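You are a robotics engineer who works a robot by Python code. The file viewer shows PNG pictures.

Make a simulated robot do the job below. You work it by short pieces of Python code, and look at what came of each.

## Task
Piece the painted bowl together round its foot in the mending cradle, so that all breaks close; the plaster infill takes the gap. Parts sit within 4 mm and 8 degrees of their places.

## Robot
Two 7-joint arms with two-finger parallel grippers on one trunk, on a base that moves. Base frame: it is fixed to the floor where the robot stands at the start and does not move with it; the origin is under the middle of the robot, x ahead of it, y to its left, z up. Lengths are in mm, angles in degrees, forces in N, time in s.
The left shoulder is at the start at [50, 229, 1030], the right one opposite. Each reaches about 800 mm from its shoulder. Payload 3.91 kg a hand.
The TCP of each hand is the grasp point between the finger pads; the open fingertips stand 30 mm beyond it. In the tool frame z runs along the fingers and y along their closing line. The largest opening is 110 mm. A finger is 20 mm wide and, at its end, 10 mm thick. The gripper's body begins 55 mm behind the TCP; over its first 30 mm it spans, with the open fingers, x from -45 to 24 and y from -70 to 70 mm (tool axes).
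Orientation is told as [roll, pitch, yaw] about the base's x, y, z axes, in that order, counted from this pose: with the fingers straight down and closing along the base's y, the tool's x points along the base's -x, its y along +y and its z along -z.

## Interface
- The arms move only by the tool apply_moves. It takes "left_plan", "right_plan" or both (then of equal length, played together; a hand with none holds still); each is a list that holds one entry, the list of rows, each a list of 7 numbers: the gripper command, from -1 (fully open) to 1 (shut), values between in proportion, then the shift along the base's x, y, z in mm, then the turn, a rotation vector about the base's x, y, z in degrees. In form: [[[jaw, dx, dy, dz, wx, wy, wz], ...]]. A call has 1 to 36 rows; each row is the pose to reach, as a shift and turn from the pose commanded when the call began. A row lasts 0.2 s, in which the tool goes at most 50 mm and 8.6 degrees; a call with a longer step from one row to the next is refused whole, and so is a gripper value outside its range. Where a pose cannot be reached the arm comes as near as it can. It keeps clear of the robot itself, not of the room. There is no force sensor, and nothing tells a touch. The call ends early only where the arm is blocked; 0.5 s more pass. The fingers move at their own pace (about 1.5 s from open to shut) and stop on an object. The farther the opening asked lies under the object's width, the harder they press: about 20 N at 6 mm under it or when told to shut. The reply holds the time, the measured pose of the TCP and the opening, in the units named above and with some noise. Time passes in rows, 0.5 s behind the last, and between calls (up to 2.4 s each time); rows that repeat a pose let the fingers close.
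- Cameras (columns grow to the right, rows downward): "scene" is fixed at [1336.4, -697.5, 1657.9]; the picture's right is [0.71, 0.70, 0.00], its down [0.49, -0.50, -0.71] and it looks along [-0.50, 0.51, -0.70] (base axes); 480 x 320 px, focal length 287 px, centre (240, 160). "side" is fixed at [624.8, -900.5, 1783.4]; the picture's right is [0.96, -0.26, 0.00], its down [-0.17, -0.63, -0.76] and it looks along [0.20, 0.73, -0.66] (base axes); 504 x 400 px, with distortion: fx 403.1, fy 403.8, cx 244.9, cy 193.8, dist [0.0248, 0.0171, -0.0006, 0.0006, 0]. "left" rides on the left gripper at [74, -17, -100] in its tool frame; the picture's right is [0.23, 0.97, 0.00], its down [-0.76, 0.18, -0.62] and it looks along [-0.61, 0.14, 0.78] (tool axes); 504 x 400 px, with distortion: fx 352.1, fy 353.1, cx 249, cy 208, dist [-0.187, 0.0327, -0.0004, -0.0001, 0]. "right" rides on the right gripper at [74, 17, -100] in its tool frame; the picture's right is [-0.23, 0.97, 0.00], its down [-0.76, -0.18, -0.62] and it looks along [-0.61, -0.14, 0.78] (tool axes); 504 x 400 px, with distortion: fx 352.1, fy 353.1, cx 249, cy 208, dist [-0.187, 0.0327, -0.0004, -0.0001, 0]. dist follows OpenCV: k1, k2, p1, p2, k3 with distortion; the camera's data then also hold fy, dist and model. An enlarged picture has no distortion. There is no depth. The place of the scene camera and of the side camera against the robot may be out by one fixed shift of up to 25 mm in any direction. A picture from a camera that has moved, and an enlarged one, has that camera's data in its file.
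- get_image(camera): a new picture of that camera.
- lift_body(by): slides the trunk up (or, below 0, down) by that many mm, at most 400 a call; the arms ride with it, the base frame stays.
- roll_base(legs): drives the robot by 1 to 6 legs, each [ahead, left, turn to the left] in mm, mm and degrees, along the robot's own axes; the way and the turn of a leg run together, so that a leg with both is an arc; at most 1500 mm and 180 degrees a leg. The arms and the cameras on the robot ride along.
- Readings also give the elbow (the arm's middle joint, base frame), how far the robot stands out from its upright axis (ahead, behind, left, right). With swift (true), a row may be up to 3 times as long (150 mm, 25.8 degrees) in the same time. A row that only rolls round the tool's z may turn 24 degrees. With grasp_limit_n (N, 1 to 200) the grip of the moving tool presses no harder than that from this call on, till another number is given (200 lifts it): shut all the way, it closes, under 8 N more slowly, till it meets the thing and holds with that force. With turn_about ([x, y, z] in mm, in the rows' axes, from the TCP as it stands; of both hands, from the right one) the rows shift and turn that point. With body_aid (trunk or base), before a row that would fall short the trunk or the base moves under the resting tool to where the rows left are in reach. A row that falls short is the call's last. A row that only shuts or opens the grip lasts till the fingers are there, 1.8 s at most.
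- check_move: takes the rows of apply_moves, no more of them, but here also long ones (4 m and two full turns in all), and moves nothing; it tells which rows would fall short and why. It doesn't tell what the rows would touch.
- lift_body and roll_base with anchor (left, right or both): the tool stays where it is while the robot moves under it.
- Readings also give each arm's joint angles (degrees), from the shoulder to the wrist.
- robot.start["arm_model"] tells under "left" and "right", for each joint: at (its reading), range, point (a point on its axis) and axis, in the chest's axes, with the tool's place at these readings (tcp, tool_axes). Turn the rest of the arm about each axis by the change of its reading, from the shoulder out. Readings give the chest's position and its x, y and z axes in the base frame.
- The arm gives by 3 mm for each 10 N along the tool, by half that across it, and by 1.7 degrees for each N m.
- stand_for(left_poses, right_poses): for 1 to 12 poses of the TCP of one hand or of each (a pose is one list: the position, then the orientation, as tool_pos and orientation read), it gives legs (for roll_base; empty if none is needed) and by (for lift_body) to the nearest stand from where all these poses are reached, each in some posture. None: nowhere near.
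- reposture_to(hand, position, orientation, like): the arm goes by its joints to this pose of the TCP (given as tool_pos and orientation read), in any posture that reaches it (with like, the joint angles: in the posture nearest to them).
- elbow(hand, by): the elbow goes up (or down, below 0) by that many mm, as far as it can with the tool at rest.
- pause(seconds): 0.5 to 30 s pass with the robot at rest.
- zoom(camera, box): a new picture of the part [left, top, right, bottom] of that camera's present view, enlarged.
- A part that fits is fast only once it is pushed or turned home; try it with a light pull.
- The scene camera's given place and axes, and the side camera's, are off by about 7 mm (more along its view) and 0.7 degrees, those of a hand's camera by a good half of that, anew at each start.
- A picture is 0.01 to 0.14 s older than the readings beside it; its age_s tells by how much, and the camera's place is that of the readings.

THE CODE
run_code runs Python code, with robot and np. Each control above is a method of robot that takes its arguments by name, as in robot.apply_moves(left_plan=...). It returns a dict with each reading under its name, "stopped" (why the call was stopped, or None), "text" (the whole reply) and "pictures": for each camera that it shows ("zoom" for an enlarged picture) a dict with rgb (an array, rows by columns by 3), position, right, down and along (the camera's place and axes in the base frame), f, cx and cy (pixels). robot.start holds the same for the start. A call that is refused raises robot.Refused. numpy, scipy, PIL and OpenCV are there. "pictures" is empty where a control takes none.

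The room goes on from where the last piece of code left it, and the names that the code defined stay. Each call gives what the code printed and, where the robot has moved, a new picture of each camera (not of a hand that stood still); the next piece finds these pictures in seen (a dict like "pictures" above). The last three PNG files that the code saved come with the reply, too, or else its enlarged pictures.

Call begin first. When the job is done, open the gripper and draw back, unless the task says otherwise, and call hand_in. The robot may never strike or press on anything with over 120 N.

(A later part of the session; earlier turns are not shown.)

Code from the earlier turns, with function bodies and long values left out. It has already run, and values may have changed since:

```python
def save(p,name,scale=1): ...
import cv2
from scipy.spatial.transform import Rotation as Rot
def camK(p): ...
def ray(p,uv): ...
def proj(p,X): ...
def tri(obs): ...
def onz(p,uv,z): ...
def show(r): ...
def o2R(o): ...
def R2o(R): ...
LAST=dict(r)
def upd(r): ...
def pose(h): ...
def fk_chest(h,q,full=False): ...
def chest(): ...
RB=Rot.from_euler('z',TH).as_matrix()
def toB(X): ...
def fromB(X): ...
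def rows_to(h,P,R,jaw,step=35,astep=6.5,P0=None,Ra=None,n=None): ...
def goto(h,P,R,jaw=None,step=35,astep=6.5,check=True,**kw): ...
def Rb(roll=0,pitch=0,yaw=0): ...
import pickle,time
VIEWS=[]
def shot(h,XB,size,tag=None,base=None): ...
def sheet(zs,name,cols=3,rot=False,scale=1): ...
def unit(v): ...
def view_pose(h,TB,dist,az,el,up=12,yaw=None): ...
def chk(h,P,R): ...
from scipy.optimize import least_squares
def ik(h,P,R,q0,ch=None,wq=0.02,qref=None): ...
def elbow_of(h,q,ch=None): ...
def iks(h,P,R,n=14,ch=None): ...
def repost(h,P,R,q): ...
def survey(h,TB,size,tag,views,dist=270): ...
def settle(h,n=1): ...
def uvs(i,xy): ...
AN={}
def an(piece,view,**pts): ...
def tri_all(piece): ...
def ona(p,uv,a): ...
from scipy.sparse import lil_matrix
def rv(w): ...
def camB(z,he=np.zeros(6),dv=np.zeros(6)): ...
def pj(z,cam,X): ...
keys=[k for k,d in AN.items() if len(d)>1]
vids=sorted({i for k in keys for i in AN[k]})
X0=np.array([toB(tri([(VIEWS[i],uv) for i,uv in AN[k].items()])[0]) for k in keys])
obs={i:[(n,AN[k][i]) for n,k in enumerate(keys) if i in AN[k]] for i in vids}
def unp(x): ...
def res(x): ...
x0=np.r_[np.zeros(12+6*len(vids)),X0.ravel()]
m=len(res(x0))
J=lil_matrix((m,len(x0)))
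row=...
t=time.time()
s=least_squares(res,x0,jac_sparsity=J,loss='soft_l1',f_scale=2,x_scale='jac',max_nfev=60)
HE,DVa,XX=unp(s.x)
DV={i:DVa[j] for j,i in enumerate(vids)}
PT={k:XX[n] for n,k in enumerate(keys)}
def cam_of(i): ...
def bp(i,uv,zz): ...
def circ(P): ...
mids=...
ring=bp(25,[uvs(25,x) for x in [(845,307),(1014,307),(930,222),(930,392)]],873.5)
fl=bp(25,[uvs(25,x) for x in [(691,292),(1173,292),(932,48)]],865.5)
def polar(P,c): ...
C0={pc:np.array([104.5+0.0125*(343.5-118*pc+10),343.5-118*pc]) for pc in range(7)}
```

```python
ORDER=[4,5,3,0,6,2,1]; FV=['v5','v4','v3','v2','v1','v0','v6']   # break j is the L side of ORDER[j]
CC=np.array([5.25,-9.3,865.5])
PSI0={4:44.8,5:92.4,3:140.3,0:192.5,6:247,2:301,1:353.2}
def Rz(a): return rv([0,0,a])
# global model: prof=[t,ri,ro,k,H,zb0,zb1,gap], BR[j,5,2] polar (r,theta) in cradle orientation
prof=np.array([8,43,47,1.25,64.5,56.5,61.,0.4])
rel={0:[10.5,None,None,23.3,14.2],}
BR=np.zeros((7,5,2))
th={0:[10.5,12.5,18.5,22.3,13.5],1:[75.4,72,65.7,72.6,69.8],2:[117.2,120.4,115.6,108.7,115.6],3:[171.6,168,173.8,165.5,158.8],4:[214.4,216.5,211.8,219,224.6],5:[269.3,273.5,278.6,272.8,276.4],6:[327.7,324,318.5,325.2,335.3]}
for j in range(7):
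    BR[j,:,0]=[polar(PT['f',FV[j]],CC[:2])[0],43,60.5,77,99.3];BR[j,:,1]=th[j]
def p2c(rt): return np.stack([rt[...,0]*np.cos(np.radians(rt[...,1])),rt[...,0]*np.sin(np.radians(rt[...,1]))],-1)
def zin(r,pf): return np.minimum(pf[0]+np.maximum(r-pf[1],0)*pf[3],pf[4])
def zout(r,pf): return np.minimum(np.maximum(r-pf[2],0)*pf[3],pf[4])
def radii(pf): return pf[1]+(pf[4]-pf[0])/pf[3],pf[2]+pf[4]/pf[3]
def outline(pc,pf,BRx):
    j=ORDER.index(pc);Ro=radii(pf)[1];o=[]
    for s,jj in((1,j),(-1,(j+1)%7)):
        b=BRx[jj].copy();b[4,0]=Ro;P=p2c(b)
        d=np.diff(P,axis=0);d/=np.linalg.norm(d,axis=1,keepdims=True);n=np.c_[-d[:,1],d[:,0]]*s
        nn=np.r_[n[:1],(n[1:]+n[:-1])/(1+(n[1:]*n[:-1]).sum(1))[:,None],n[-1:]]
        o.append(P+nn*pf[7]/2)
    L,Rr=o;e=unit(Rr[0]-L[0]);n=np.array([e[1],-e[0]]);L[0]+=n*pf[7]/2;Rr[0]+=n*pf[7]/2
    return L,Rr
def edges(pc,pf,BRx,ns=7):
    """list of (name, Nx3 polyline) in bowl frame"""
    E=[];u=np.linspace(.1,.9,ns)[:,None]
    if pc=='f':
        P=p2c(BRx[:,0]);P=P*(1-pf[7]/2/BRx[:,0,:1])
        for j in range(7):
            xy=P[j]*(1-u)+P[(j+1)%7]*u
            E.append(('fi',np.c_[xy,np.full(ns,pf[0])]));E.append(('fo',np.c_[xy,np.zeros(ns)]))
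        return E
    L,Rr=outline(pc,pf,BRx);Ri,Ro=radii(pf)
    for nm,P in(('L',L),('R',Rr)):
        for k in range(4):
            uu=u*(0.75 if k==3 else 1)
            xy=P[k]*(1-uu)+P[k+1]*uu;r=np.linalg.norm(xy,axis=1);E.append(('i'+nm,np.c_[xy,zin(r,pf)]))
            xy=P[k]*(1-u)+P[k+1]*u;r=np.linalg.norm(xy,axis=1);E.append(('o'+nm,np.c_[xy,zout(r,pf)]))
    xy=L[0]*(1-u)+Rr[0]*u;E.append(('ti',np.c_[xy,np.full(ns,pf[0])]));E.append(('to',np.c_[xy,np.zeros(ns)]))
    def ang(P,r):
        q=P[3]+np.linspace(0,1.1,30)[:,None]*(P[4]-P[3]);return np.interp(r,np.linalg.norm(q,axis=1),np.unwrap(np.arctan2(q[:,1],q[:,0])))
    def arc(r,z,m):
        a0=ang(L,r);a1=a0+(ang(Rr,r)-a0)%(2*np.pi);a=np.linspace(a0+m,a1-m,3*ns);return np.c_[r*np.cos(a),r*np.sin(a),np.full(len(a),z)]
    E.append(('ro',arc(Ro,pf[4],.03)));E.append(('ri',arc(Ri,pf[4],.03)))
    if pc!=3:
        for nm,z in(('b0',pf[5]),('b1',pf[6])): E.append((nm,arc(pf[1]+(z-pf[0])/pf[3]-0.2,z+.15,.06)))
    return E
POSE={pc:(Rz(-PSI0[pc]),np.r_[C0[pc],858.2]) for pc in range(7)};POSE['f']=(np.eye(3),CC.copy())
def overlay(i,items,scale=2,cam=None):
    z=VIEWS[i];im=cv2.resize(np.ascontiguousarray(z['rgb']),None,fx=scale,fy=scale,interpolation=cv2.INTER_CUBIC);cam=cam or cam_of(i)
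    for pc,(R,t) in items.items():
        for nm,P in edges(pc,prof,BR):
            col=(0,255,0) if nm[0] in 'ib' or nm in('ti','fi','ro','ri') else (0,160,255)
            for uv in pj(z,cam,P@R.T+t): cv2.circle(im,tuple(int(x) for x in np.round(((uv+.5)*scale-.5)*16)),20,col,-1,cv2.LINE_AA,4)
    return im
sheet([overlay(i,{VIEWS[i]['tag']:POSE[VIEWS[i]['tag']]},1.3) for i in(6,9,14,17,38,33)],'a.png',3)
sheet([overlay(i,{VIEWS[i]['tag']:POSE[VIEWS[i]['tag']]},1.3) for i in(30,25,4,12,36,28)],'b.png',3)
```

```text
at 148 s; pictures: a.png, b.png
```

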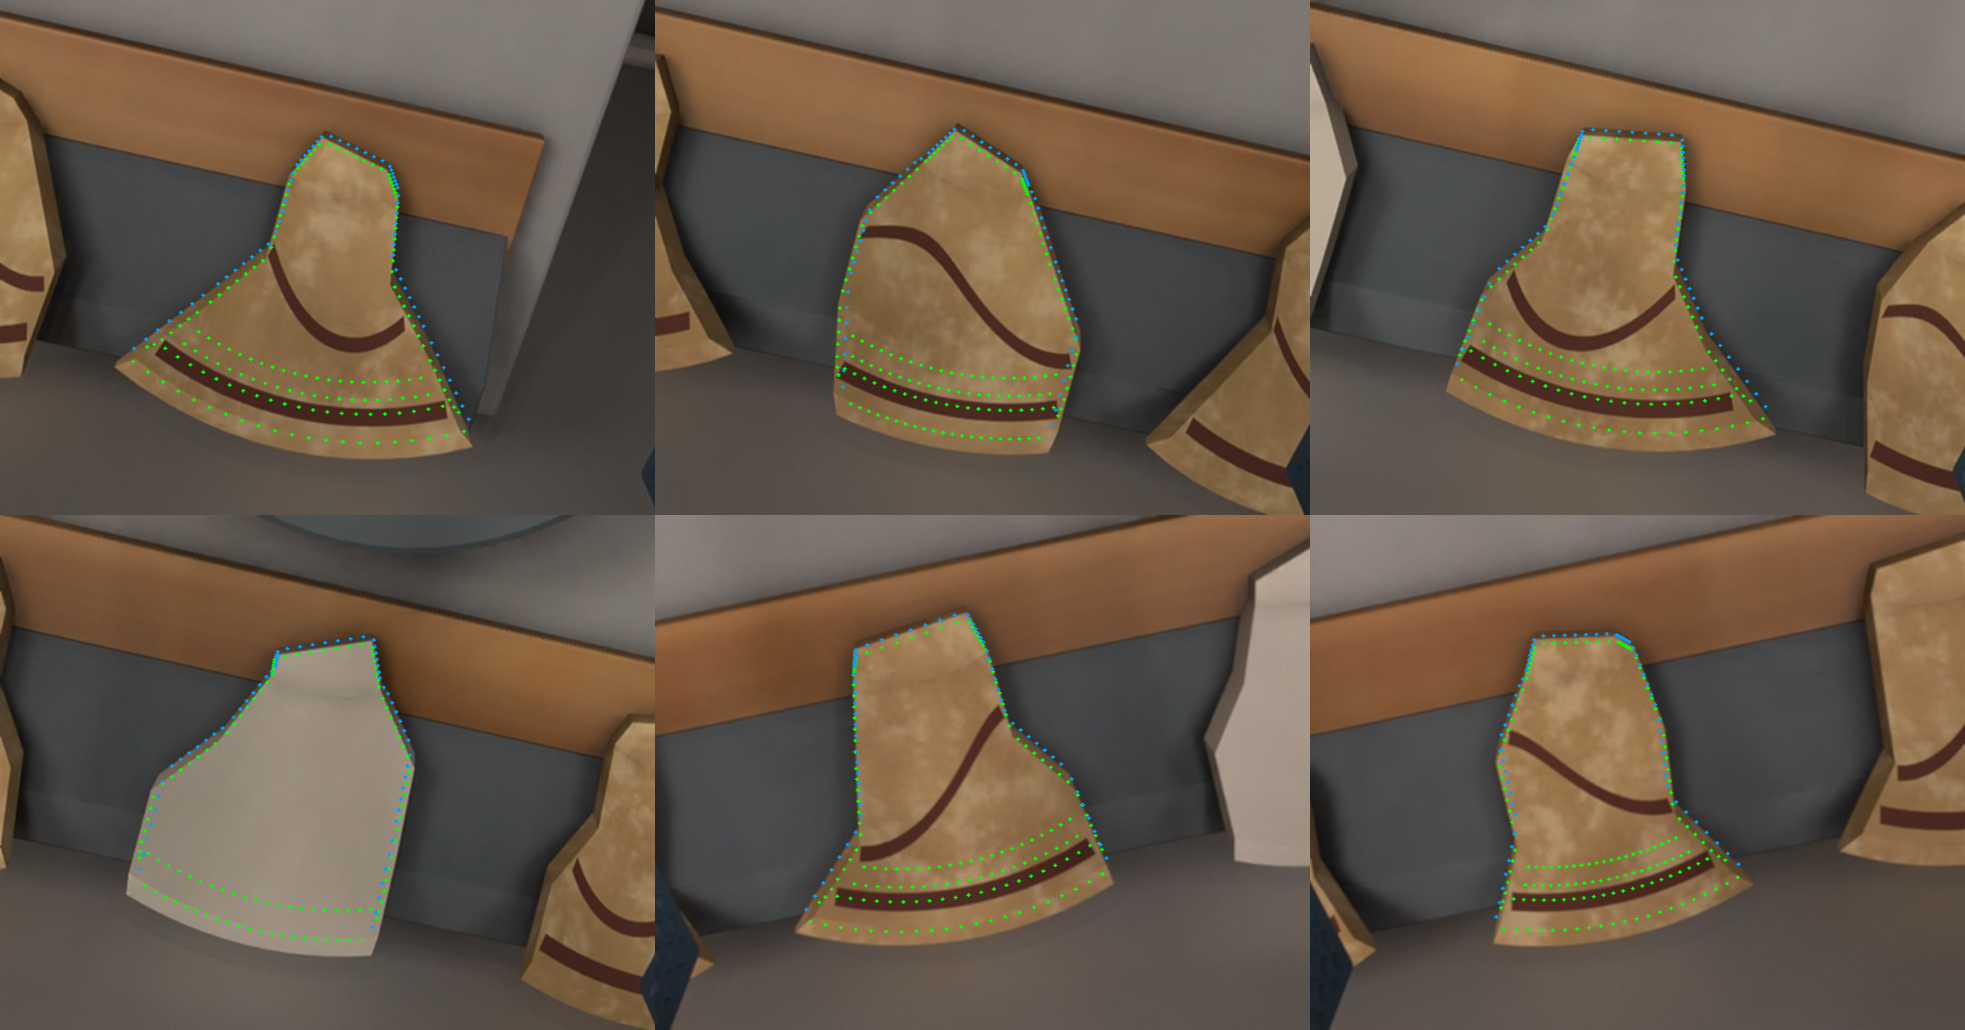

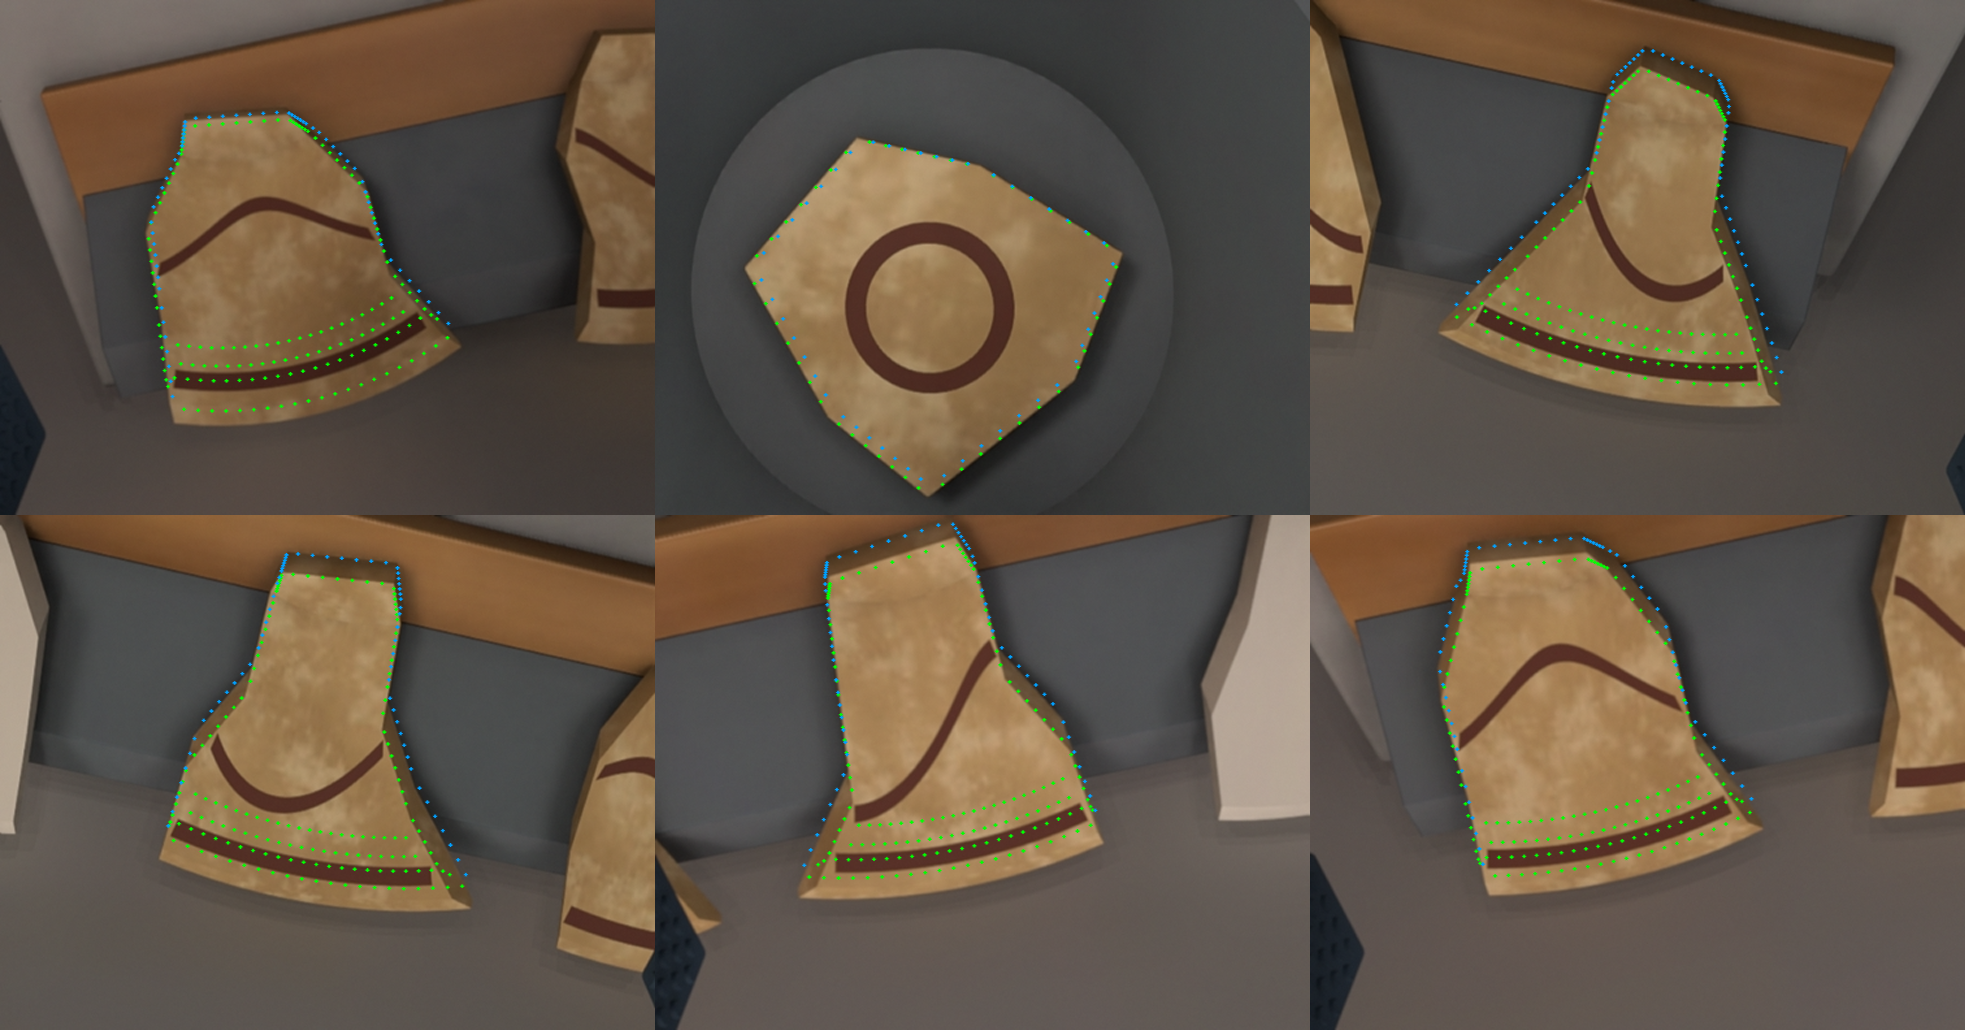

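```python
prof=np.array([8,43,46.8,1.365,72,64,68.5,0.4])
from scipy.ndimage import map_coordinates,gaussian_filter
_MASK={}
def mask(pc):
    key=(pc,prof.tobytes(),BR.tobytes())
    if key not in _MASK:
        if pc=='f': poly=p2c(BR[:,0])
        else:
            L,Rr=outline(pc,prof,BR);poly=np.r_[L,[unit(L[4])*125,unit(L[4]+Rr[4])*150,unit(Rr[4])*125],Rr[::-1]]
        m=np.zeros((2200,2200),np.uint8);cv2.fillPoly(m,[np.round((poly+110)*10).astype(np.int32)],1);_MASK[key]=cv2.erode(m,np.ones((3,3),np.uint8))
    return _MASK[key]
def inside(pc,X,eps=0.15):
    r=np.hypot(X[...,0],X[...,1]);ix=np.clip(np.round((X[...,:2]+110)*10).astype(int),0,2199)
    return (mask(pc)[ix[...,1],ix[...,0]]>0)&(X[...,2]>zout(r,prof)+eps)&(X[...,2]<zin(r,prof)-eps)
CR=dict(rf=46.9,rt=77.8,zt=41.5,ro=90)
def in_cradle(X):
    Y=X-CC;r=np.hypot(Y[...,0],Y[...,1])
    return (r<CR['ro'])&(Y[...,2]<np.clip((r-CR['rf'])*CR['zt']/(CR['rt']-CR['rf']),0,CR['zt'])-.5)
TS=np.r_[np.arange(.6,20,.4),np.arange(20,220,2.)]
def visible(Xw,c,occ,extra=None):
    d=c-Xw;d/=np.linalg.norm(d,axis=1,keepdims=True);S=Xw[:,None]+d[:,None]*TS[None,:,None]
    h=in_cradle(S)
    for pc,(R,t) in occ.items():
        if np.linalg.norm(t-Xw.mean(0))<330: h|=inside(pc,(S-t)@R)
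    if extra is not None: h|=extra(S)
    return ~h.any(1)
def lab(z):
    if 'lab' not in z:
        z['lab']=gaussian_filter(np.log(np.asarray(z['rgb'],float)+12),(.7,.7,0))
    return z['lab']
def flat(E): 
    return np.concatenate([P for _,P in E]),np.concatenate([np.gradient(P,axis=0) for _,P in E]),np.concatenate([[n]*len(P) for n,P in E])
def measure(z,cam,pc,ps,occ,rad=4,thr=0.025,extra=None,sep=3.5,skip=('ri',)):
    P,T,nm=flat(edges(pc,prof,BR));R,t=ps;Xw=P@R.T+t
    vis=visible(Xw,cam[1],occ,extra);uv=pj(z,cam,Xw);tv=pj(z,cam,Xw+0.05*T@R.T)-uv;tv/=np.linalg.norm(tv,axis=1,keepdims=True)+1e-9;n=np.c_[-tv[:,1],tv[:,0]]
    H,W=z['rgb'].shape[:2];ok=vis&(uv[:,0]>rad+3)&(uv[:,0]<W-rad-3)&(uv[:,1]>rad+3)&(uv[:,1]<H-rad-3)&~np.isin(nm,skip)
    # drop samples that have another visible, parallel edge close by
    d=uv[None]-uv[:,None];dn=np.abs((d*n[:,None]).sum(2));dt=np.abs((d*tv[:,None]).sum(2))
    ok&=~((dn<sep)&(dt<7)&(nm[None]!=nm[:,None])&vis[None]&(np.abs(tv@tv.T)>.9)).any(1)
    s=np.arange(-rad-1,rad+1.01,.25);L=lab(z);G=0
    for o in(-1.5,0,1.5):
        Q=uv[:,None]+n[:,None]*s[None,:,None]+o*tv[:,None]
        G=G+np.stack([map_coordinates(L[...,c],[Q[...,1],Q[...,0]],order=1,mode='nearest') for c in range(3)],-1)/3
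    G=np.exp(G);g=np.linalg.norm(G[:,4:]-G[:,:-4],axis=2)/np.linalg.norm(G.mean(1),axis=1)[:,None];s2=s[2:-2]
    pk=(g[:,1:-1]>=g[:,:-2])&(g[:,1:-1]>g[:,2:]);sc=np.where(pk,g[:,1:-1]*np.exp(-.5*(s2[1:-1]/(rad*.6))**2),0)
    k=sc.argmax(1)+1;ar=np.arange(len(k));ok&=(sc.max(1)>0)&(g[ar,k]>thr)
    a,b,c=g[ar,k-1],g[ar,k],g[ar,k+1];off=s2[k]+.25*np.clip(.5*(a-c)/(a-2*b+c-1e-12),-1,1)
    ix=np.where(ok)[0];return ix,(uv+n*off[:,None])[ix],n[ix],off[ix]
PCS=[0,1,2,3,4,5,6,'f']
pv={i:('f' if VIEWS[i]['tag'] in('c','f') else VIEWS[i]['tag']) for i in range(4,47)};vl=sorted(pv)
for i in vl: DV.setdefault(i,np.zeros(6))
def global_fit(rad,free_shape=True):
    global prof,BR,HE
    M={i:measure(VIEWS[i],cam_of(i),pv[i],POSE[pv[i]],POSE,rad) for i in vl}
    nb=12+8+70;P0=dict(POSE);BR0=BR.copy()
    def unp(x): return {'left':x[:6],'right':x[6:12]},x[12:20],x[20:90].reshape(7,5,2),x[90:138].reshape(8,6),x[138:].reshape(-1,6)
    def res(x):
        he,pf,br,dp,dv=unp(x);o=[];W={}
        for k,pc in enumerate(PCS): W[pc]=flat(edges(pc,pf,br))[0]@(rv(dp[k,3:])@P0[pc][0]).T+P0[pc][1]+dp[k,:3]
        for j,i in enumerate(vl):
            z=VIEWS[i];ix,uv,n,_=M[i];o.append(((pj(z,camB(z,he[z['cam']],dv[j]),W[pv[i]][ix])-uv)*n).sum(1)/0.6)
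        o+=[x[:12]/np.tile([3,3,3,.4,.4,.4],2),(dv/[.6,.6,.6,.08,.08,.08]).ravel(),(br-BR0).ravel()/2,dp[7,3:]/.02,(br[:,1:4,0]-br[:,1:4,0].mean(0)).ravel()/.3]
        return np.concatenate(o)
    x=np.r_[HE['left'],HE['right'],prof,BR.ravel(),np.zeros(48),np.array([DV[i] for i in vl]).ravel()]
    nd=sum(len(M[i][0]) for i in vl);rowv=np.concatenate([[j]*len(M[i][0]) for j,i in enumerate(vl)])
    for it in range(3):
        r0=res(x);J=np.zeros((len(r0),len(x)))
        for k in range(138):
            y=x.copy();y[k]+=1e-4;J[:,k]=(res(y)-r0)/1e-4
        for c in range(6):
            y=x.copy();y[138+c::6]+=1e-4;d=(res(y)-r0)/1e-4;J[np.arange(nd),138+6*rowv+c]=d[:nd]
            rr=nd+12+6*np.arange(len(vl))+c;J[rr,138+6*np.arange(len(vl))+c]=d[rr]
        w=np.ones(len(r0));w[:nd]=0.5/(1+(r0[:nd]/(rad/2.))**2)
        x=x-np.linalg.solve(J.T@(J*w[:,None])+1e-4*np.eye(len(x)),J.T@(w*r0))
    r0=res(x);HE,prof,BR,dp,dv=unp(x)
    for k,pc in enumerate(PCS): POSE[pc]=(rv(dp[k,3:])@P0[pc][0],P0[pc][1]+dp[k,:3])
    for j,i in enumerate(vl): DV[i]=dv[j]
    print(rad,nd,'med px',np.median(np.abs(r0[:nd]))*.6,'prof',prof,radii(prof))
t=time.time()
for rad in(7,5,4,3,3): global_fit(rad)
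print(time.time()-t,HE)
for pc in PCS: print(pc,POSE[pc][1],Rot.from_matrix(POSE[pc][0]).as_euler('zyx',degrees=True))
print(BR.reshape(7,10))
def ovl(i): return overlay(i,{pv[i]:POSE[pv[i]]},1.3)
sheet([ovl(i) for i in(6,9,14,17,38,33)],'a.png',3);sheet([ovl(i) for i in(30,27,5,15,37,42)],'b.png',3)
```

```text
7 4974 med px 0.2747795357326475 prof [ 7.39 43.69 46.45  1.34 71.13 63.88 68.5   0.32] (np.float64(91.28430138281092), np.float64(99.55963325591017))
5 4903 med px 0.17691811482255274 prof [ 7.84 43.72 46.25  1.33 71.58 64.36 69.    0.03] (np.float64(91.69735662916824), np.float64(100.13534315792475))
4 4873 med px 0.15017565952406003 prof [ 7.98 43.82 46.31  1.33 71.8  64.58 69.23  0.01] (np.float64(91.96992662701652), np.float64(100.47056673382981))
3 4847 med px 0.14078083109691752 prof [ 8.   43.86 46.37  1.32 71.86 64.66 69.32  0.04] (np.float64(92.13002375117964), np.float64(100.68153422896839))
3 4853 med px 0.14130765921289834 prof [ 8.   43.91 46.43  1.32 71.93 64.73 69.38  0.05] (np.float64(92.2341564256864), np.float64(100.7962533063625))
95.0516939163208 {'left': array([-2.27, -2.26, -3.48,  0.38,  0.44,  0.34]), 'right': array([-3.28,  2.64,  1.07,  0.1 , -0.08,  0.03])}
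0 [109.38 344.05 856.84] [165.97   0.66  -0.14]
1 [107.24 225.39 856.97] [ 6.8   0.32 -0.12]
2 [105.95 107.74 857.69] [58.77  0.63 -0.18]
3 [104.41 -10.4  856.53] [-140.7     0.44   -0.21]
4 [ 101.47 -128.62  857.7 ] [-45.17   0.76  -0.13]
5 [ 100.45 -247.46  857.43] [-91.67   0.56  -0.17]
6 [  98.99 -364.27  857.2 ] [112.24   0.62  -0.02]
f [  4.76  -9.19 866.99] [ 0.    0.   -0.01]
[[ 36.43  10.38  43.89  13.38  61.91  19.47  77.85  22.52  99.3   13.07]
 [ 30.55  75.58  43.95  71.47  61.91  65.43  77.82  72.48  99.3   69.32]
 [ 37.37 117.4   43.85 120.61  61.91 115.46  77.84 108.37  99.3  115.69]
 [ 27.58 171.64  43.89 168.5   61.93 174.56  77.69 166.55  99.3  159.14]
 [ 33.46 214.46  43.95 217.34  61.92 212.36  77.77 220.46  99.3  225.74]
 [ 35.5  269.38  43.94 271.52  61.93 278.58  77.81 272.52  99.3  276.74]
 [ 28.58 327.47  43.9  324.38  61.87 318.37  77.76 325.43  99.3  335.98]]
at 148 s; pictures: a.png, b.png
```

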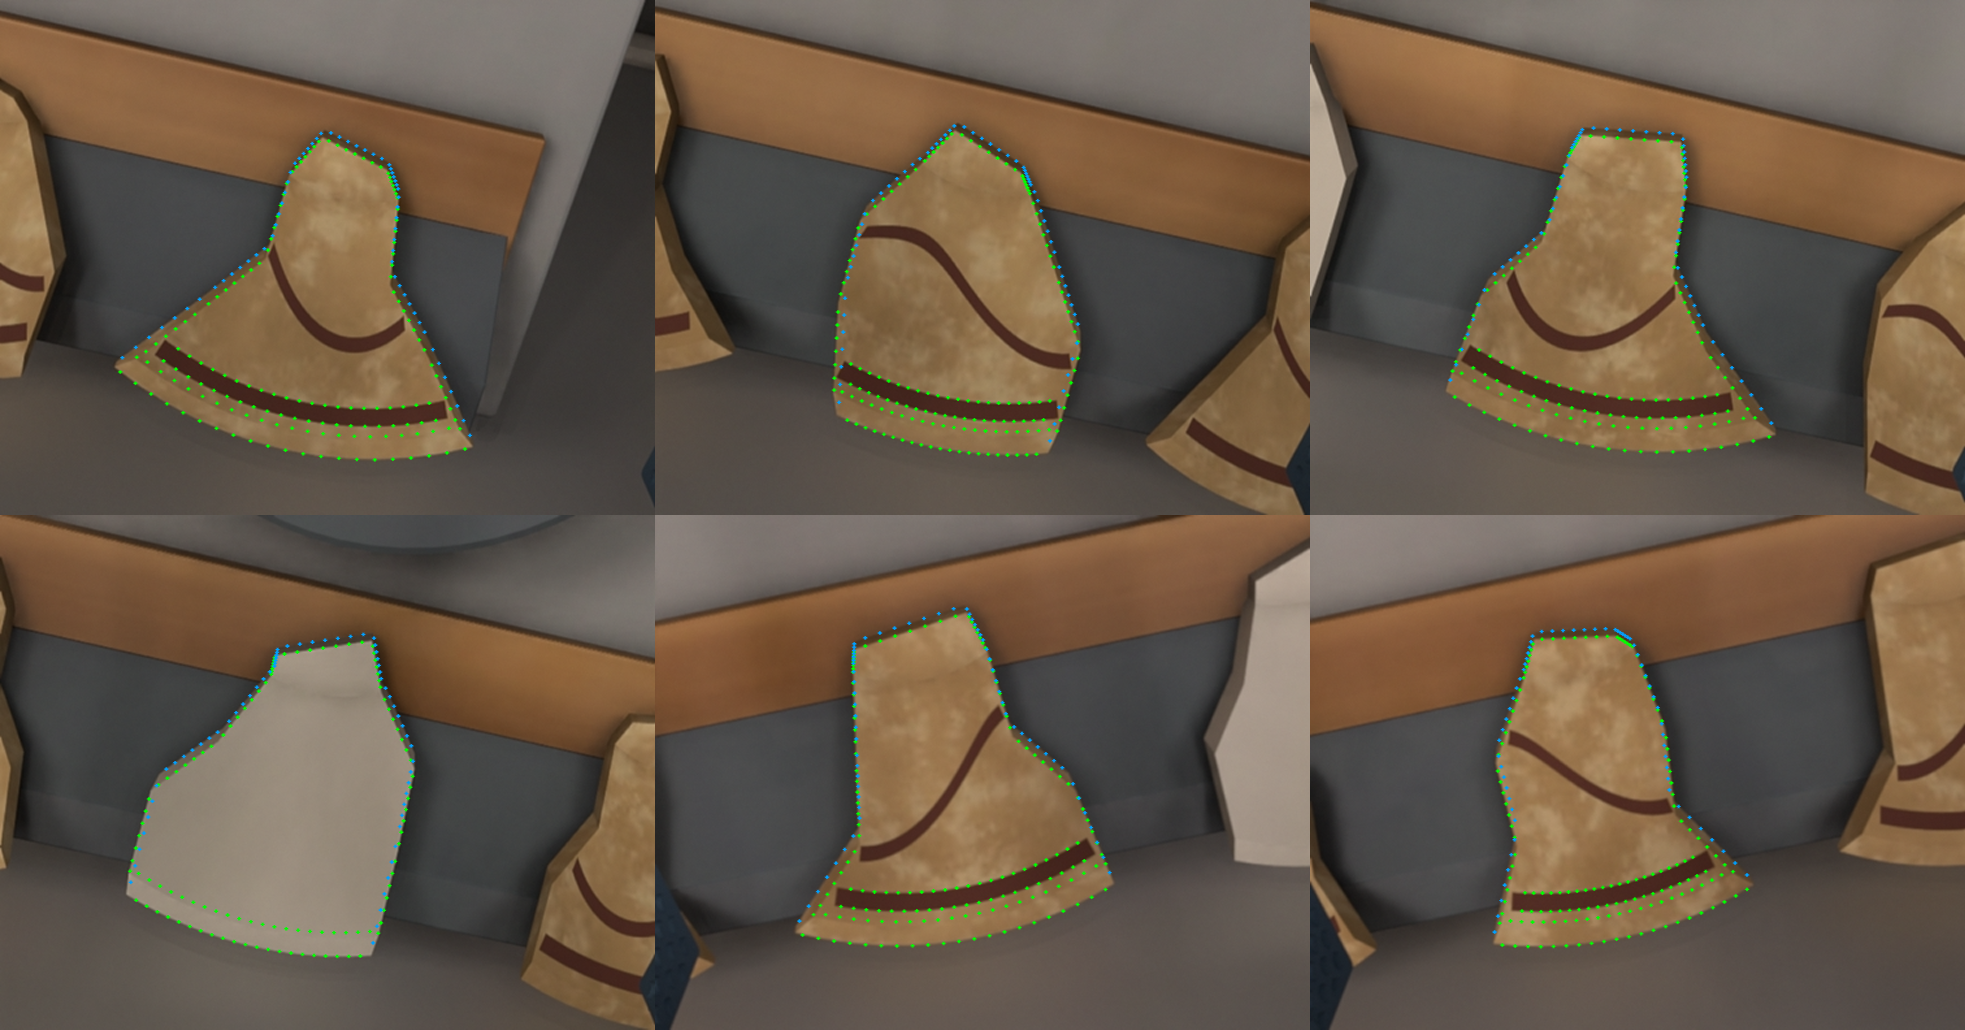

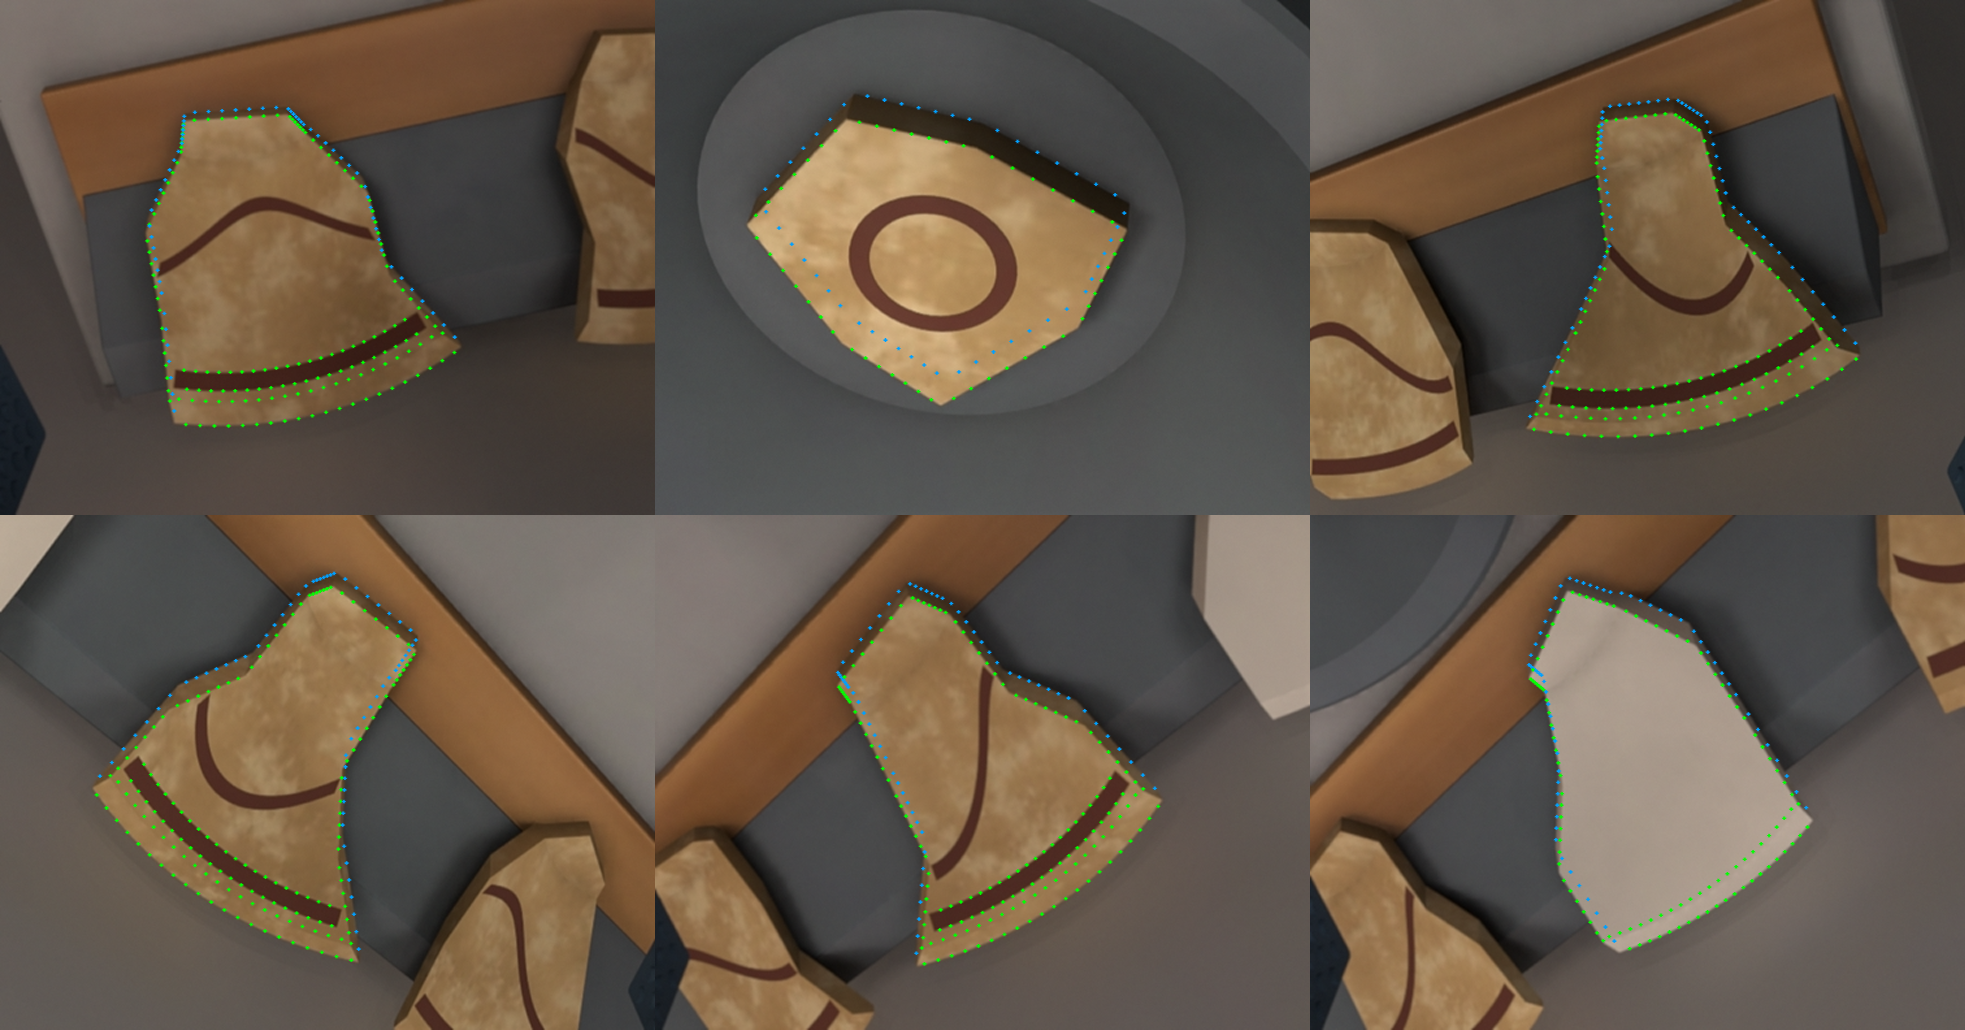

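```python
pickle.dump((prof,BR,POSE,HE,DV),open('model.pkl','wb'))
RACK={pc:POSE[pc] for pc in range(7)};CC=POSE['f'][1].copy()
goto('left',fromB([-30,150,1050]),Rb(),jaw=0.5)
P,R=view_pose('right',[-30,150,1130],420,90,22,up=10);print(toB(P),chk('right',P,R))
goto('right',P,R);settle('right')
def gshot(cam,tgt,off,size):
    Pt,Rt=pose(tgt);z=shot(cam,toB(Pt+Rt@np.array(off,float)),size,'g');z['other']=(tgt,Pt,Rt,LAST[tgt+'_opening']);return z
zg=[gshot('right','left',[0,0,-90],330),gshot('right','left',[0,0,-10],110)]
goto('left',fromB([-30,150,1050]),Rb(0,0,90));settle('left')
zg+=[gshot('right','left',[0,0,-90],330),gshot('right','left',[0,0,-10],110)]
sheet(zg,'a.png',2,scale=1.8);print(LAST['left_opening'])
```

```text
[ -26.55 -117.41 1257.88] every row is in reach
27.3
at 158 s; pictures: scene, right, left, side, a.png
```

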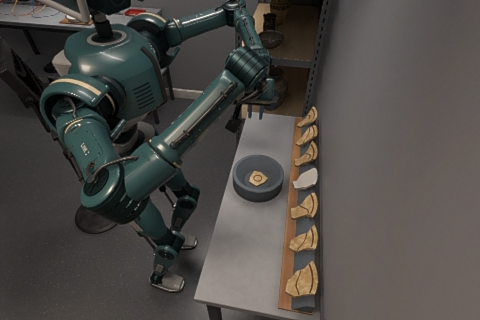

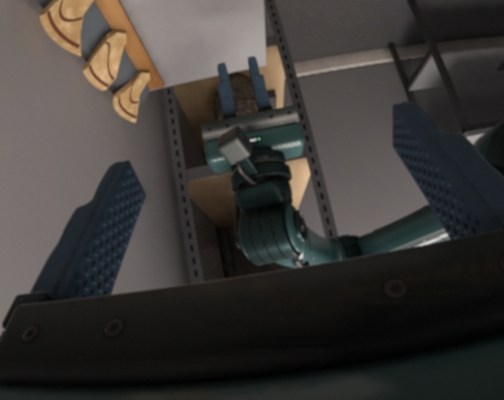

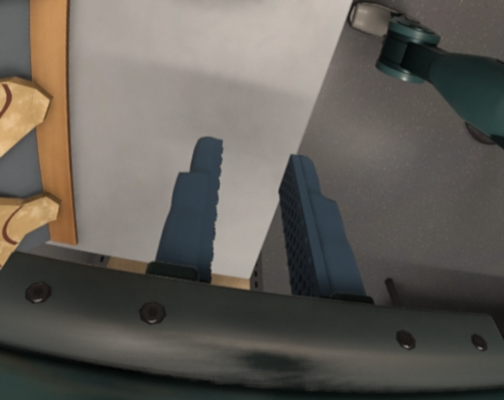

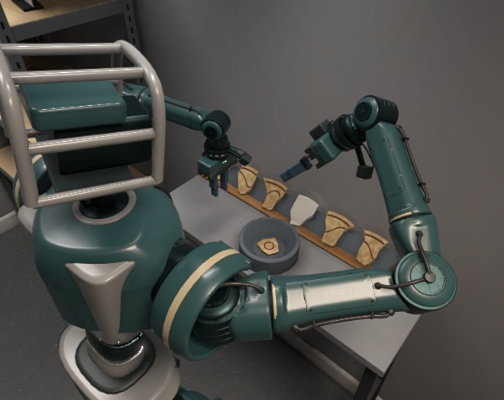

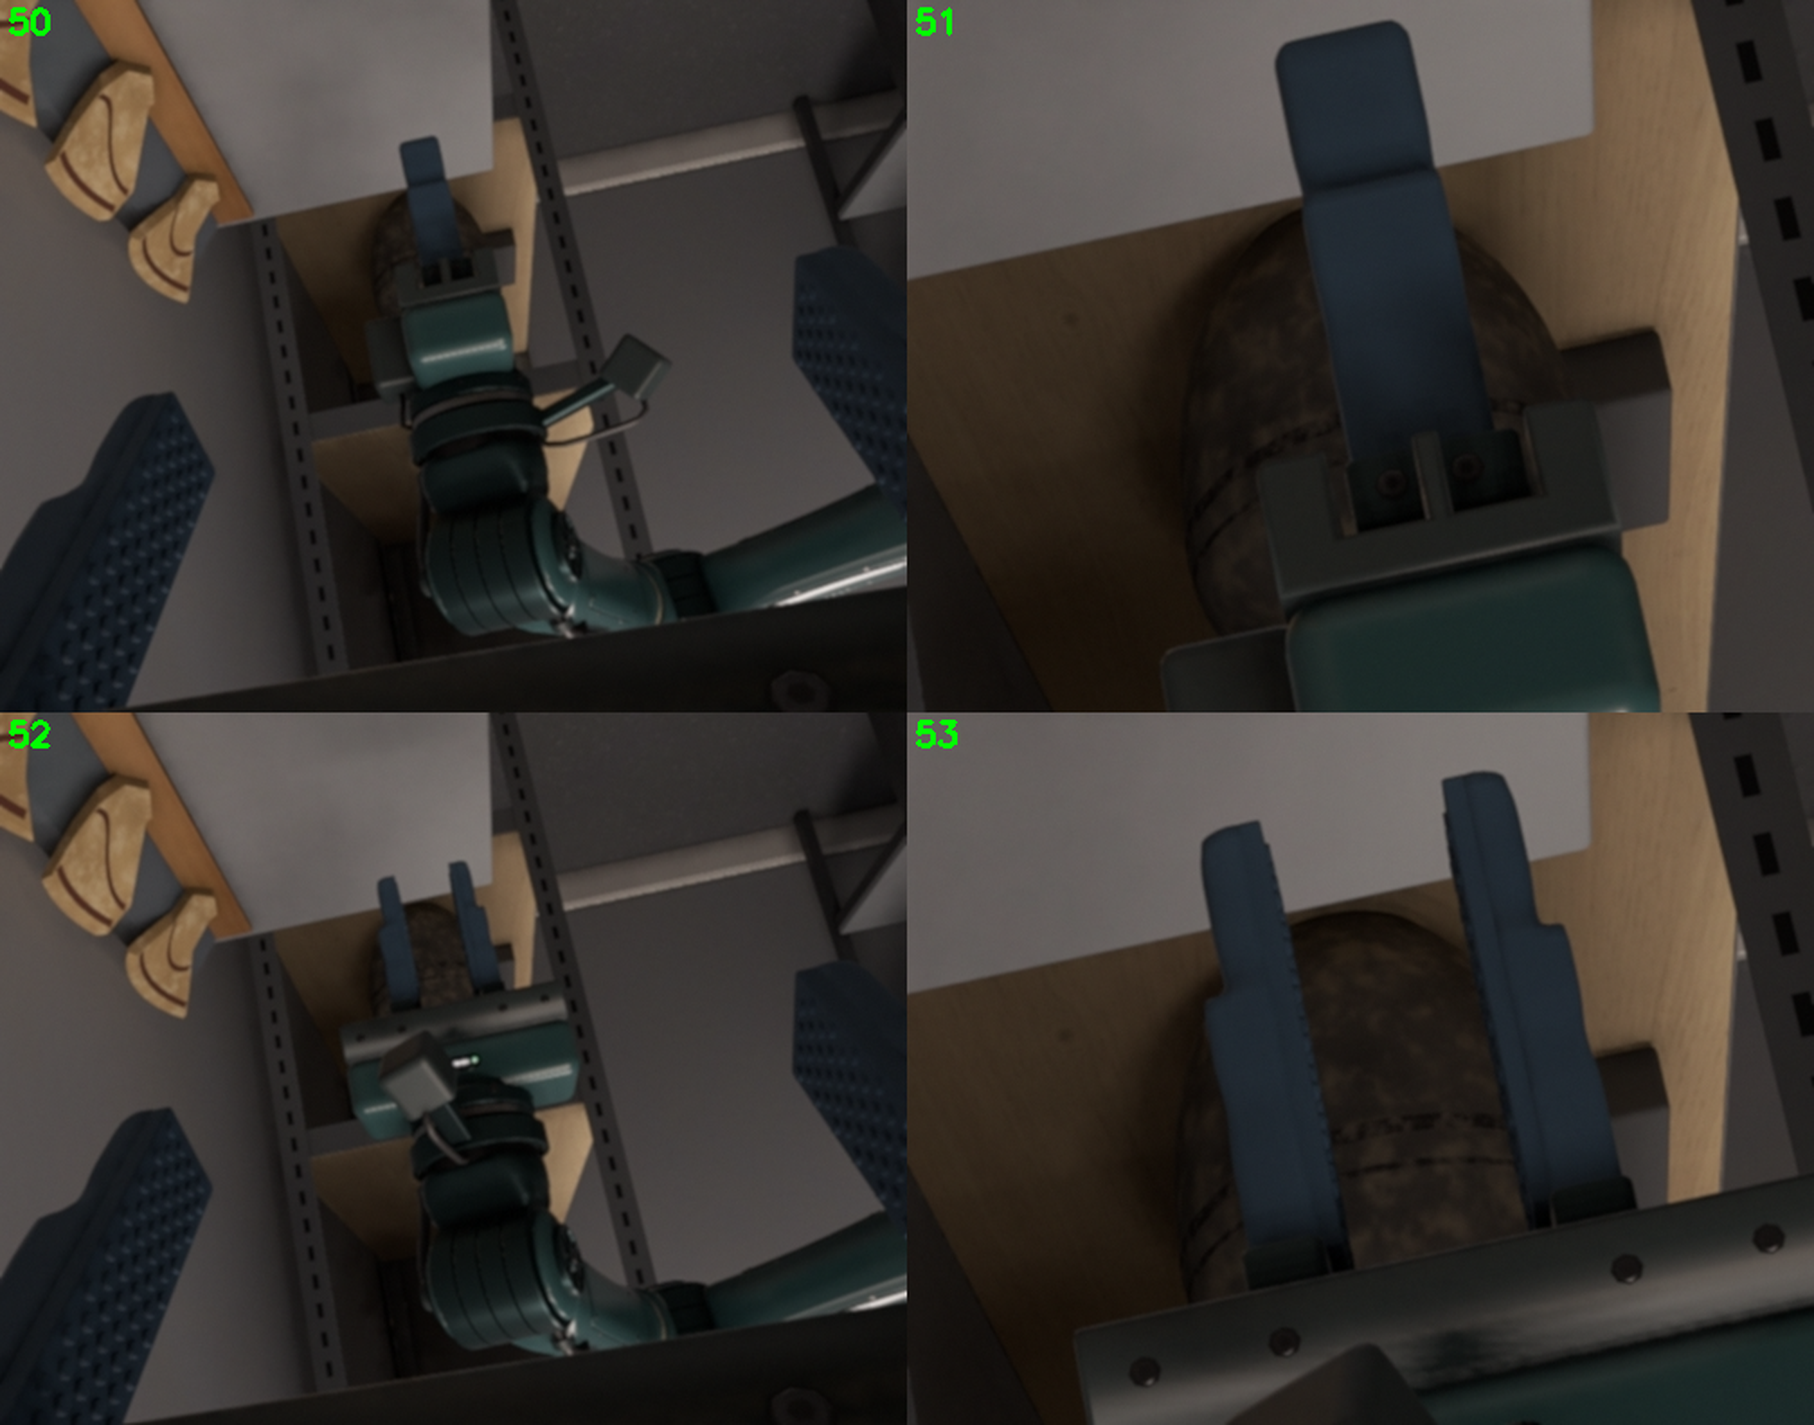

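```python
def gboxes(h,w):
    s=-1 if h=='left' else 1
    B=[((-10,w/2,3),(10,w/2+10,30)),((-10,-w/2-10,3),(10,-w/2,30)),((-10,w/2,-55),(10,w/2+15,3)),((-10,-w/2-15,-55),(10,-w/2,3)),
       ((-24,-70,-112),(24,70,-55)),((-45,-35,-112),(-24,35,-72)),((-36,-36,-160),(36,36,-112)),((-42,-42,-230),(42,42,-160)),((62,s*17-20,-132),(104,s*17+20,-88)),((30,s*17-12,-140),(70,s*17+12,-108))]
    return np.array(B,float)
def poseB(h): P,R=pose(h);return RB.T@R,toB(P)
def draw_boxes(im,z,cam,B,R,t,scale,col=(255,255,0)):
    for lo,hi in B:
        V=np.array([[(lo,hi)[(k>>a)&1][a] for a in range(3)] for k in range(8)]);uv=(pj(z,cam,V@R.T+t)+.5)*scale-.5
        for k in range(8):
            for a in range(3):
                if not (k>>a)&1: cv2.line(im,tuple(int(x) for x in uv[k]*16),tuple(int(x) for x in uv[k|1<<a]*16),col,1,cv2.LINE_AA,4)
def big(z,scale,gain=1): return np.clip(cv2.resize(np.ascontiguousarray(z['rgb']),None,fx=scale,fy=scale,interpolation=cv2.INTER_CUBIC).astype(float)*gain,0,255).astype(np.uint8)
ims=[]
for z in zg:
    im=big(z,1.8,1.6);tgt,Pt,Rt,w=z['other'];draw_boxes(im,z,cam_of(z['id']),gboxes(tgt,w),RB.T@Rt,toB(Pt),1.8);ims.append(im)
sheet(ims,'a.png',2)
z=shot('left',toB(pose('left')[0]+pose('left')[1]@[0,0,15]),70,'own');im=big(z,2,1.5);draw_boxes(im,z,cam_of(z['id']),gboxes('left',LAST['left_opening'])[:4],*poseB('left'),2);save(im,'b.png')
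```

```text
at 158 s; pictures: a.png, b.png
```

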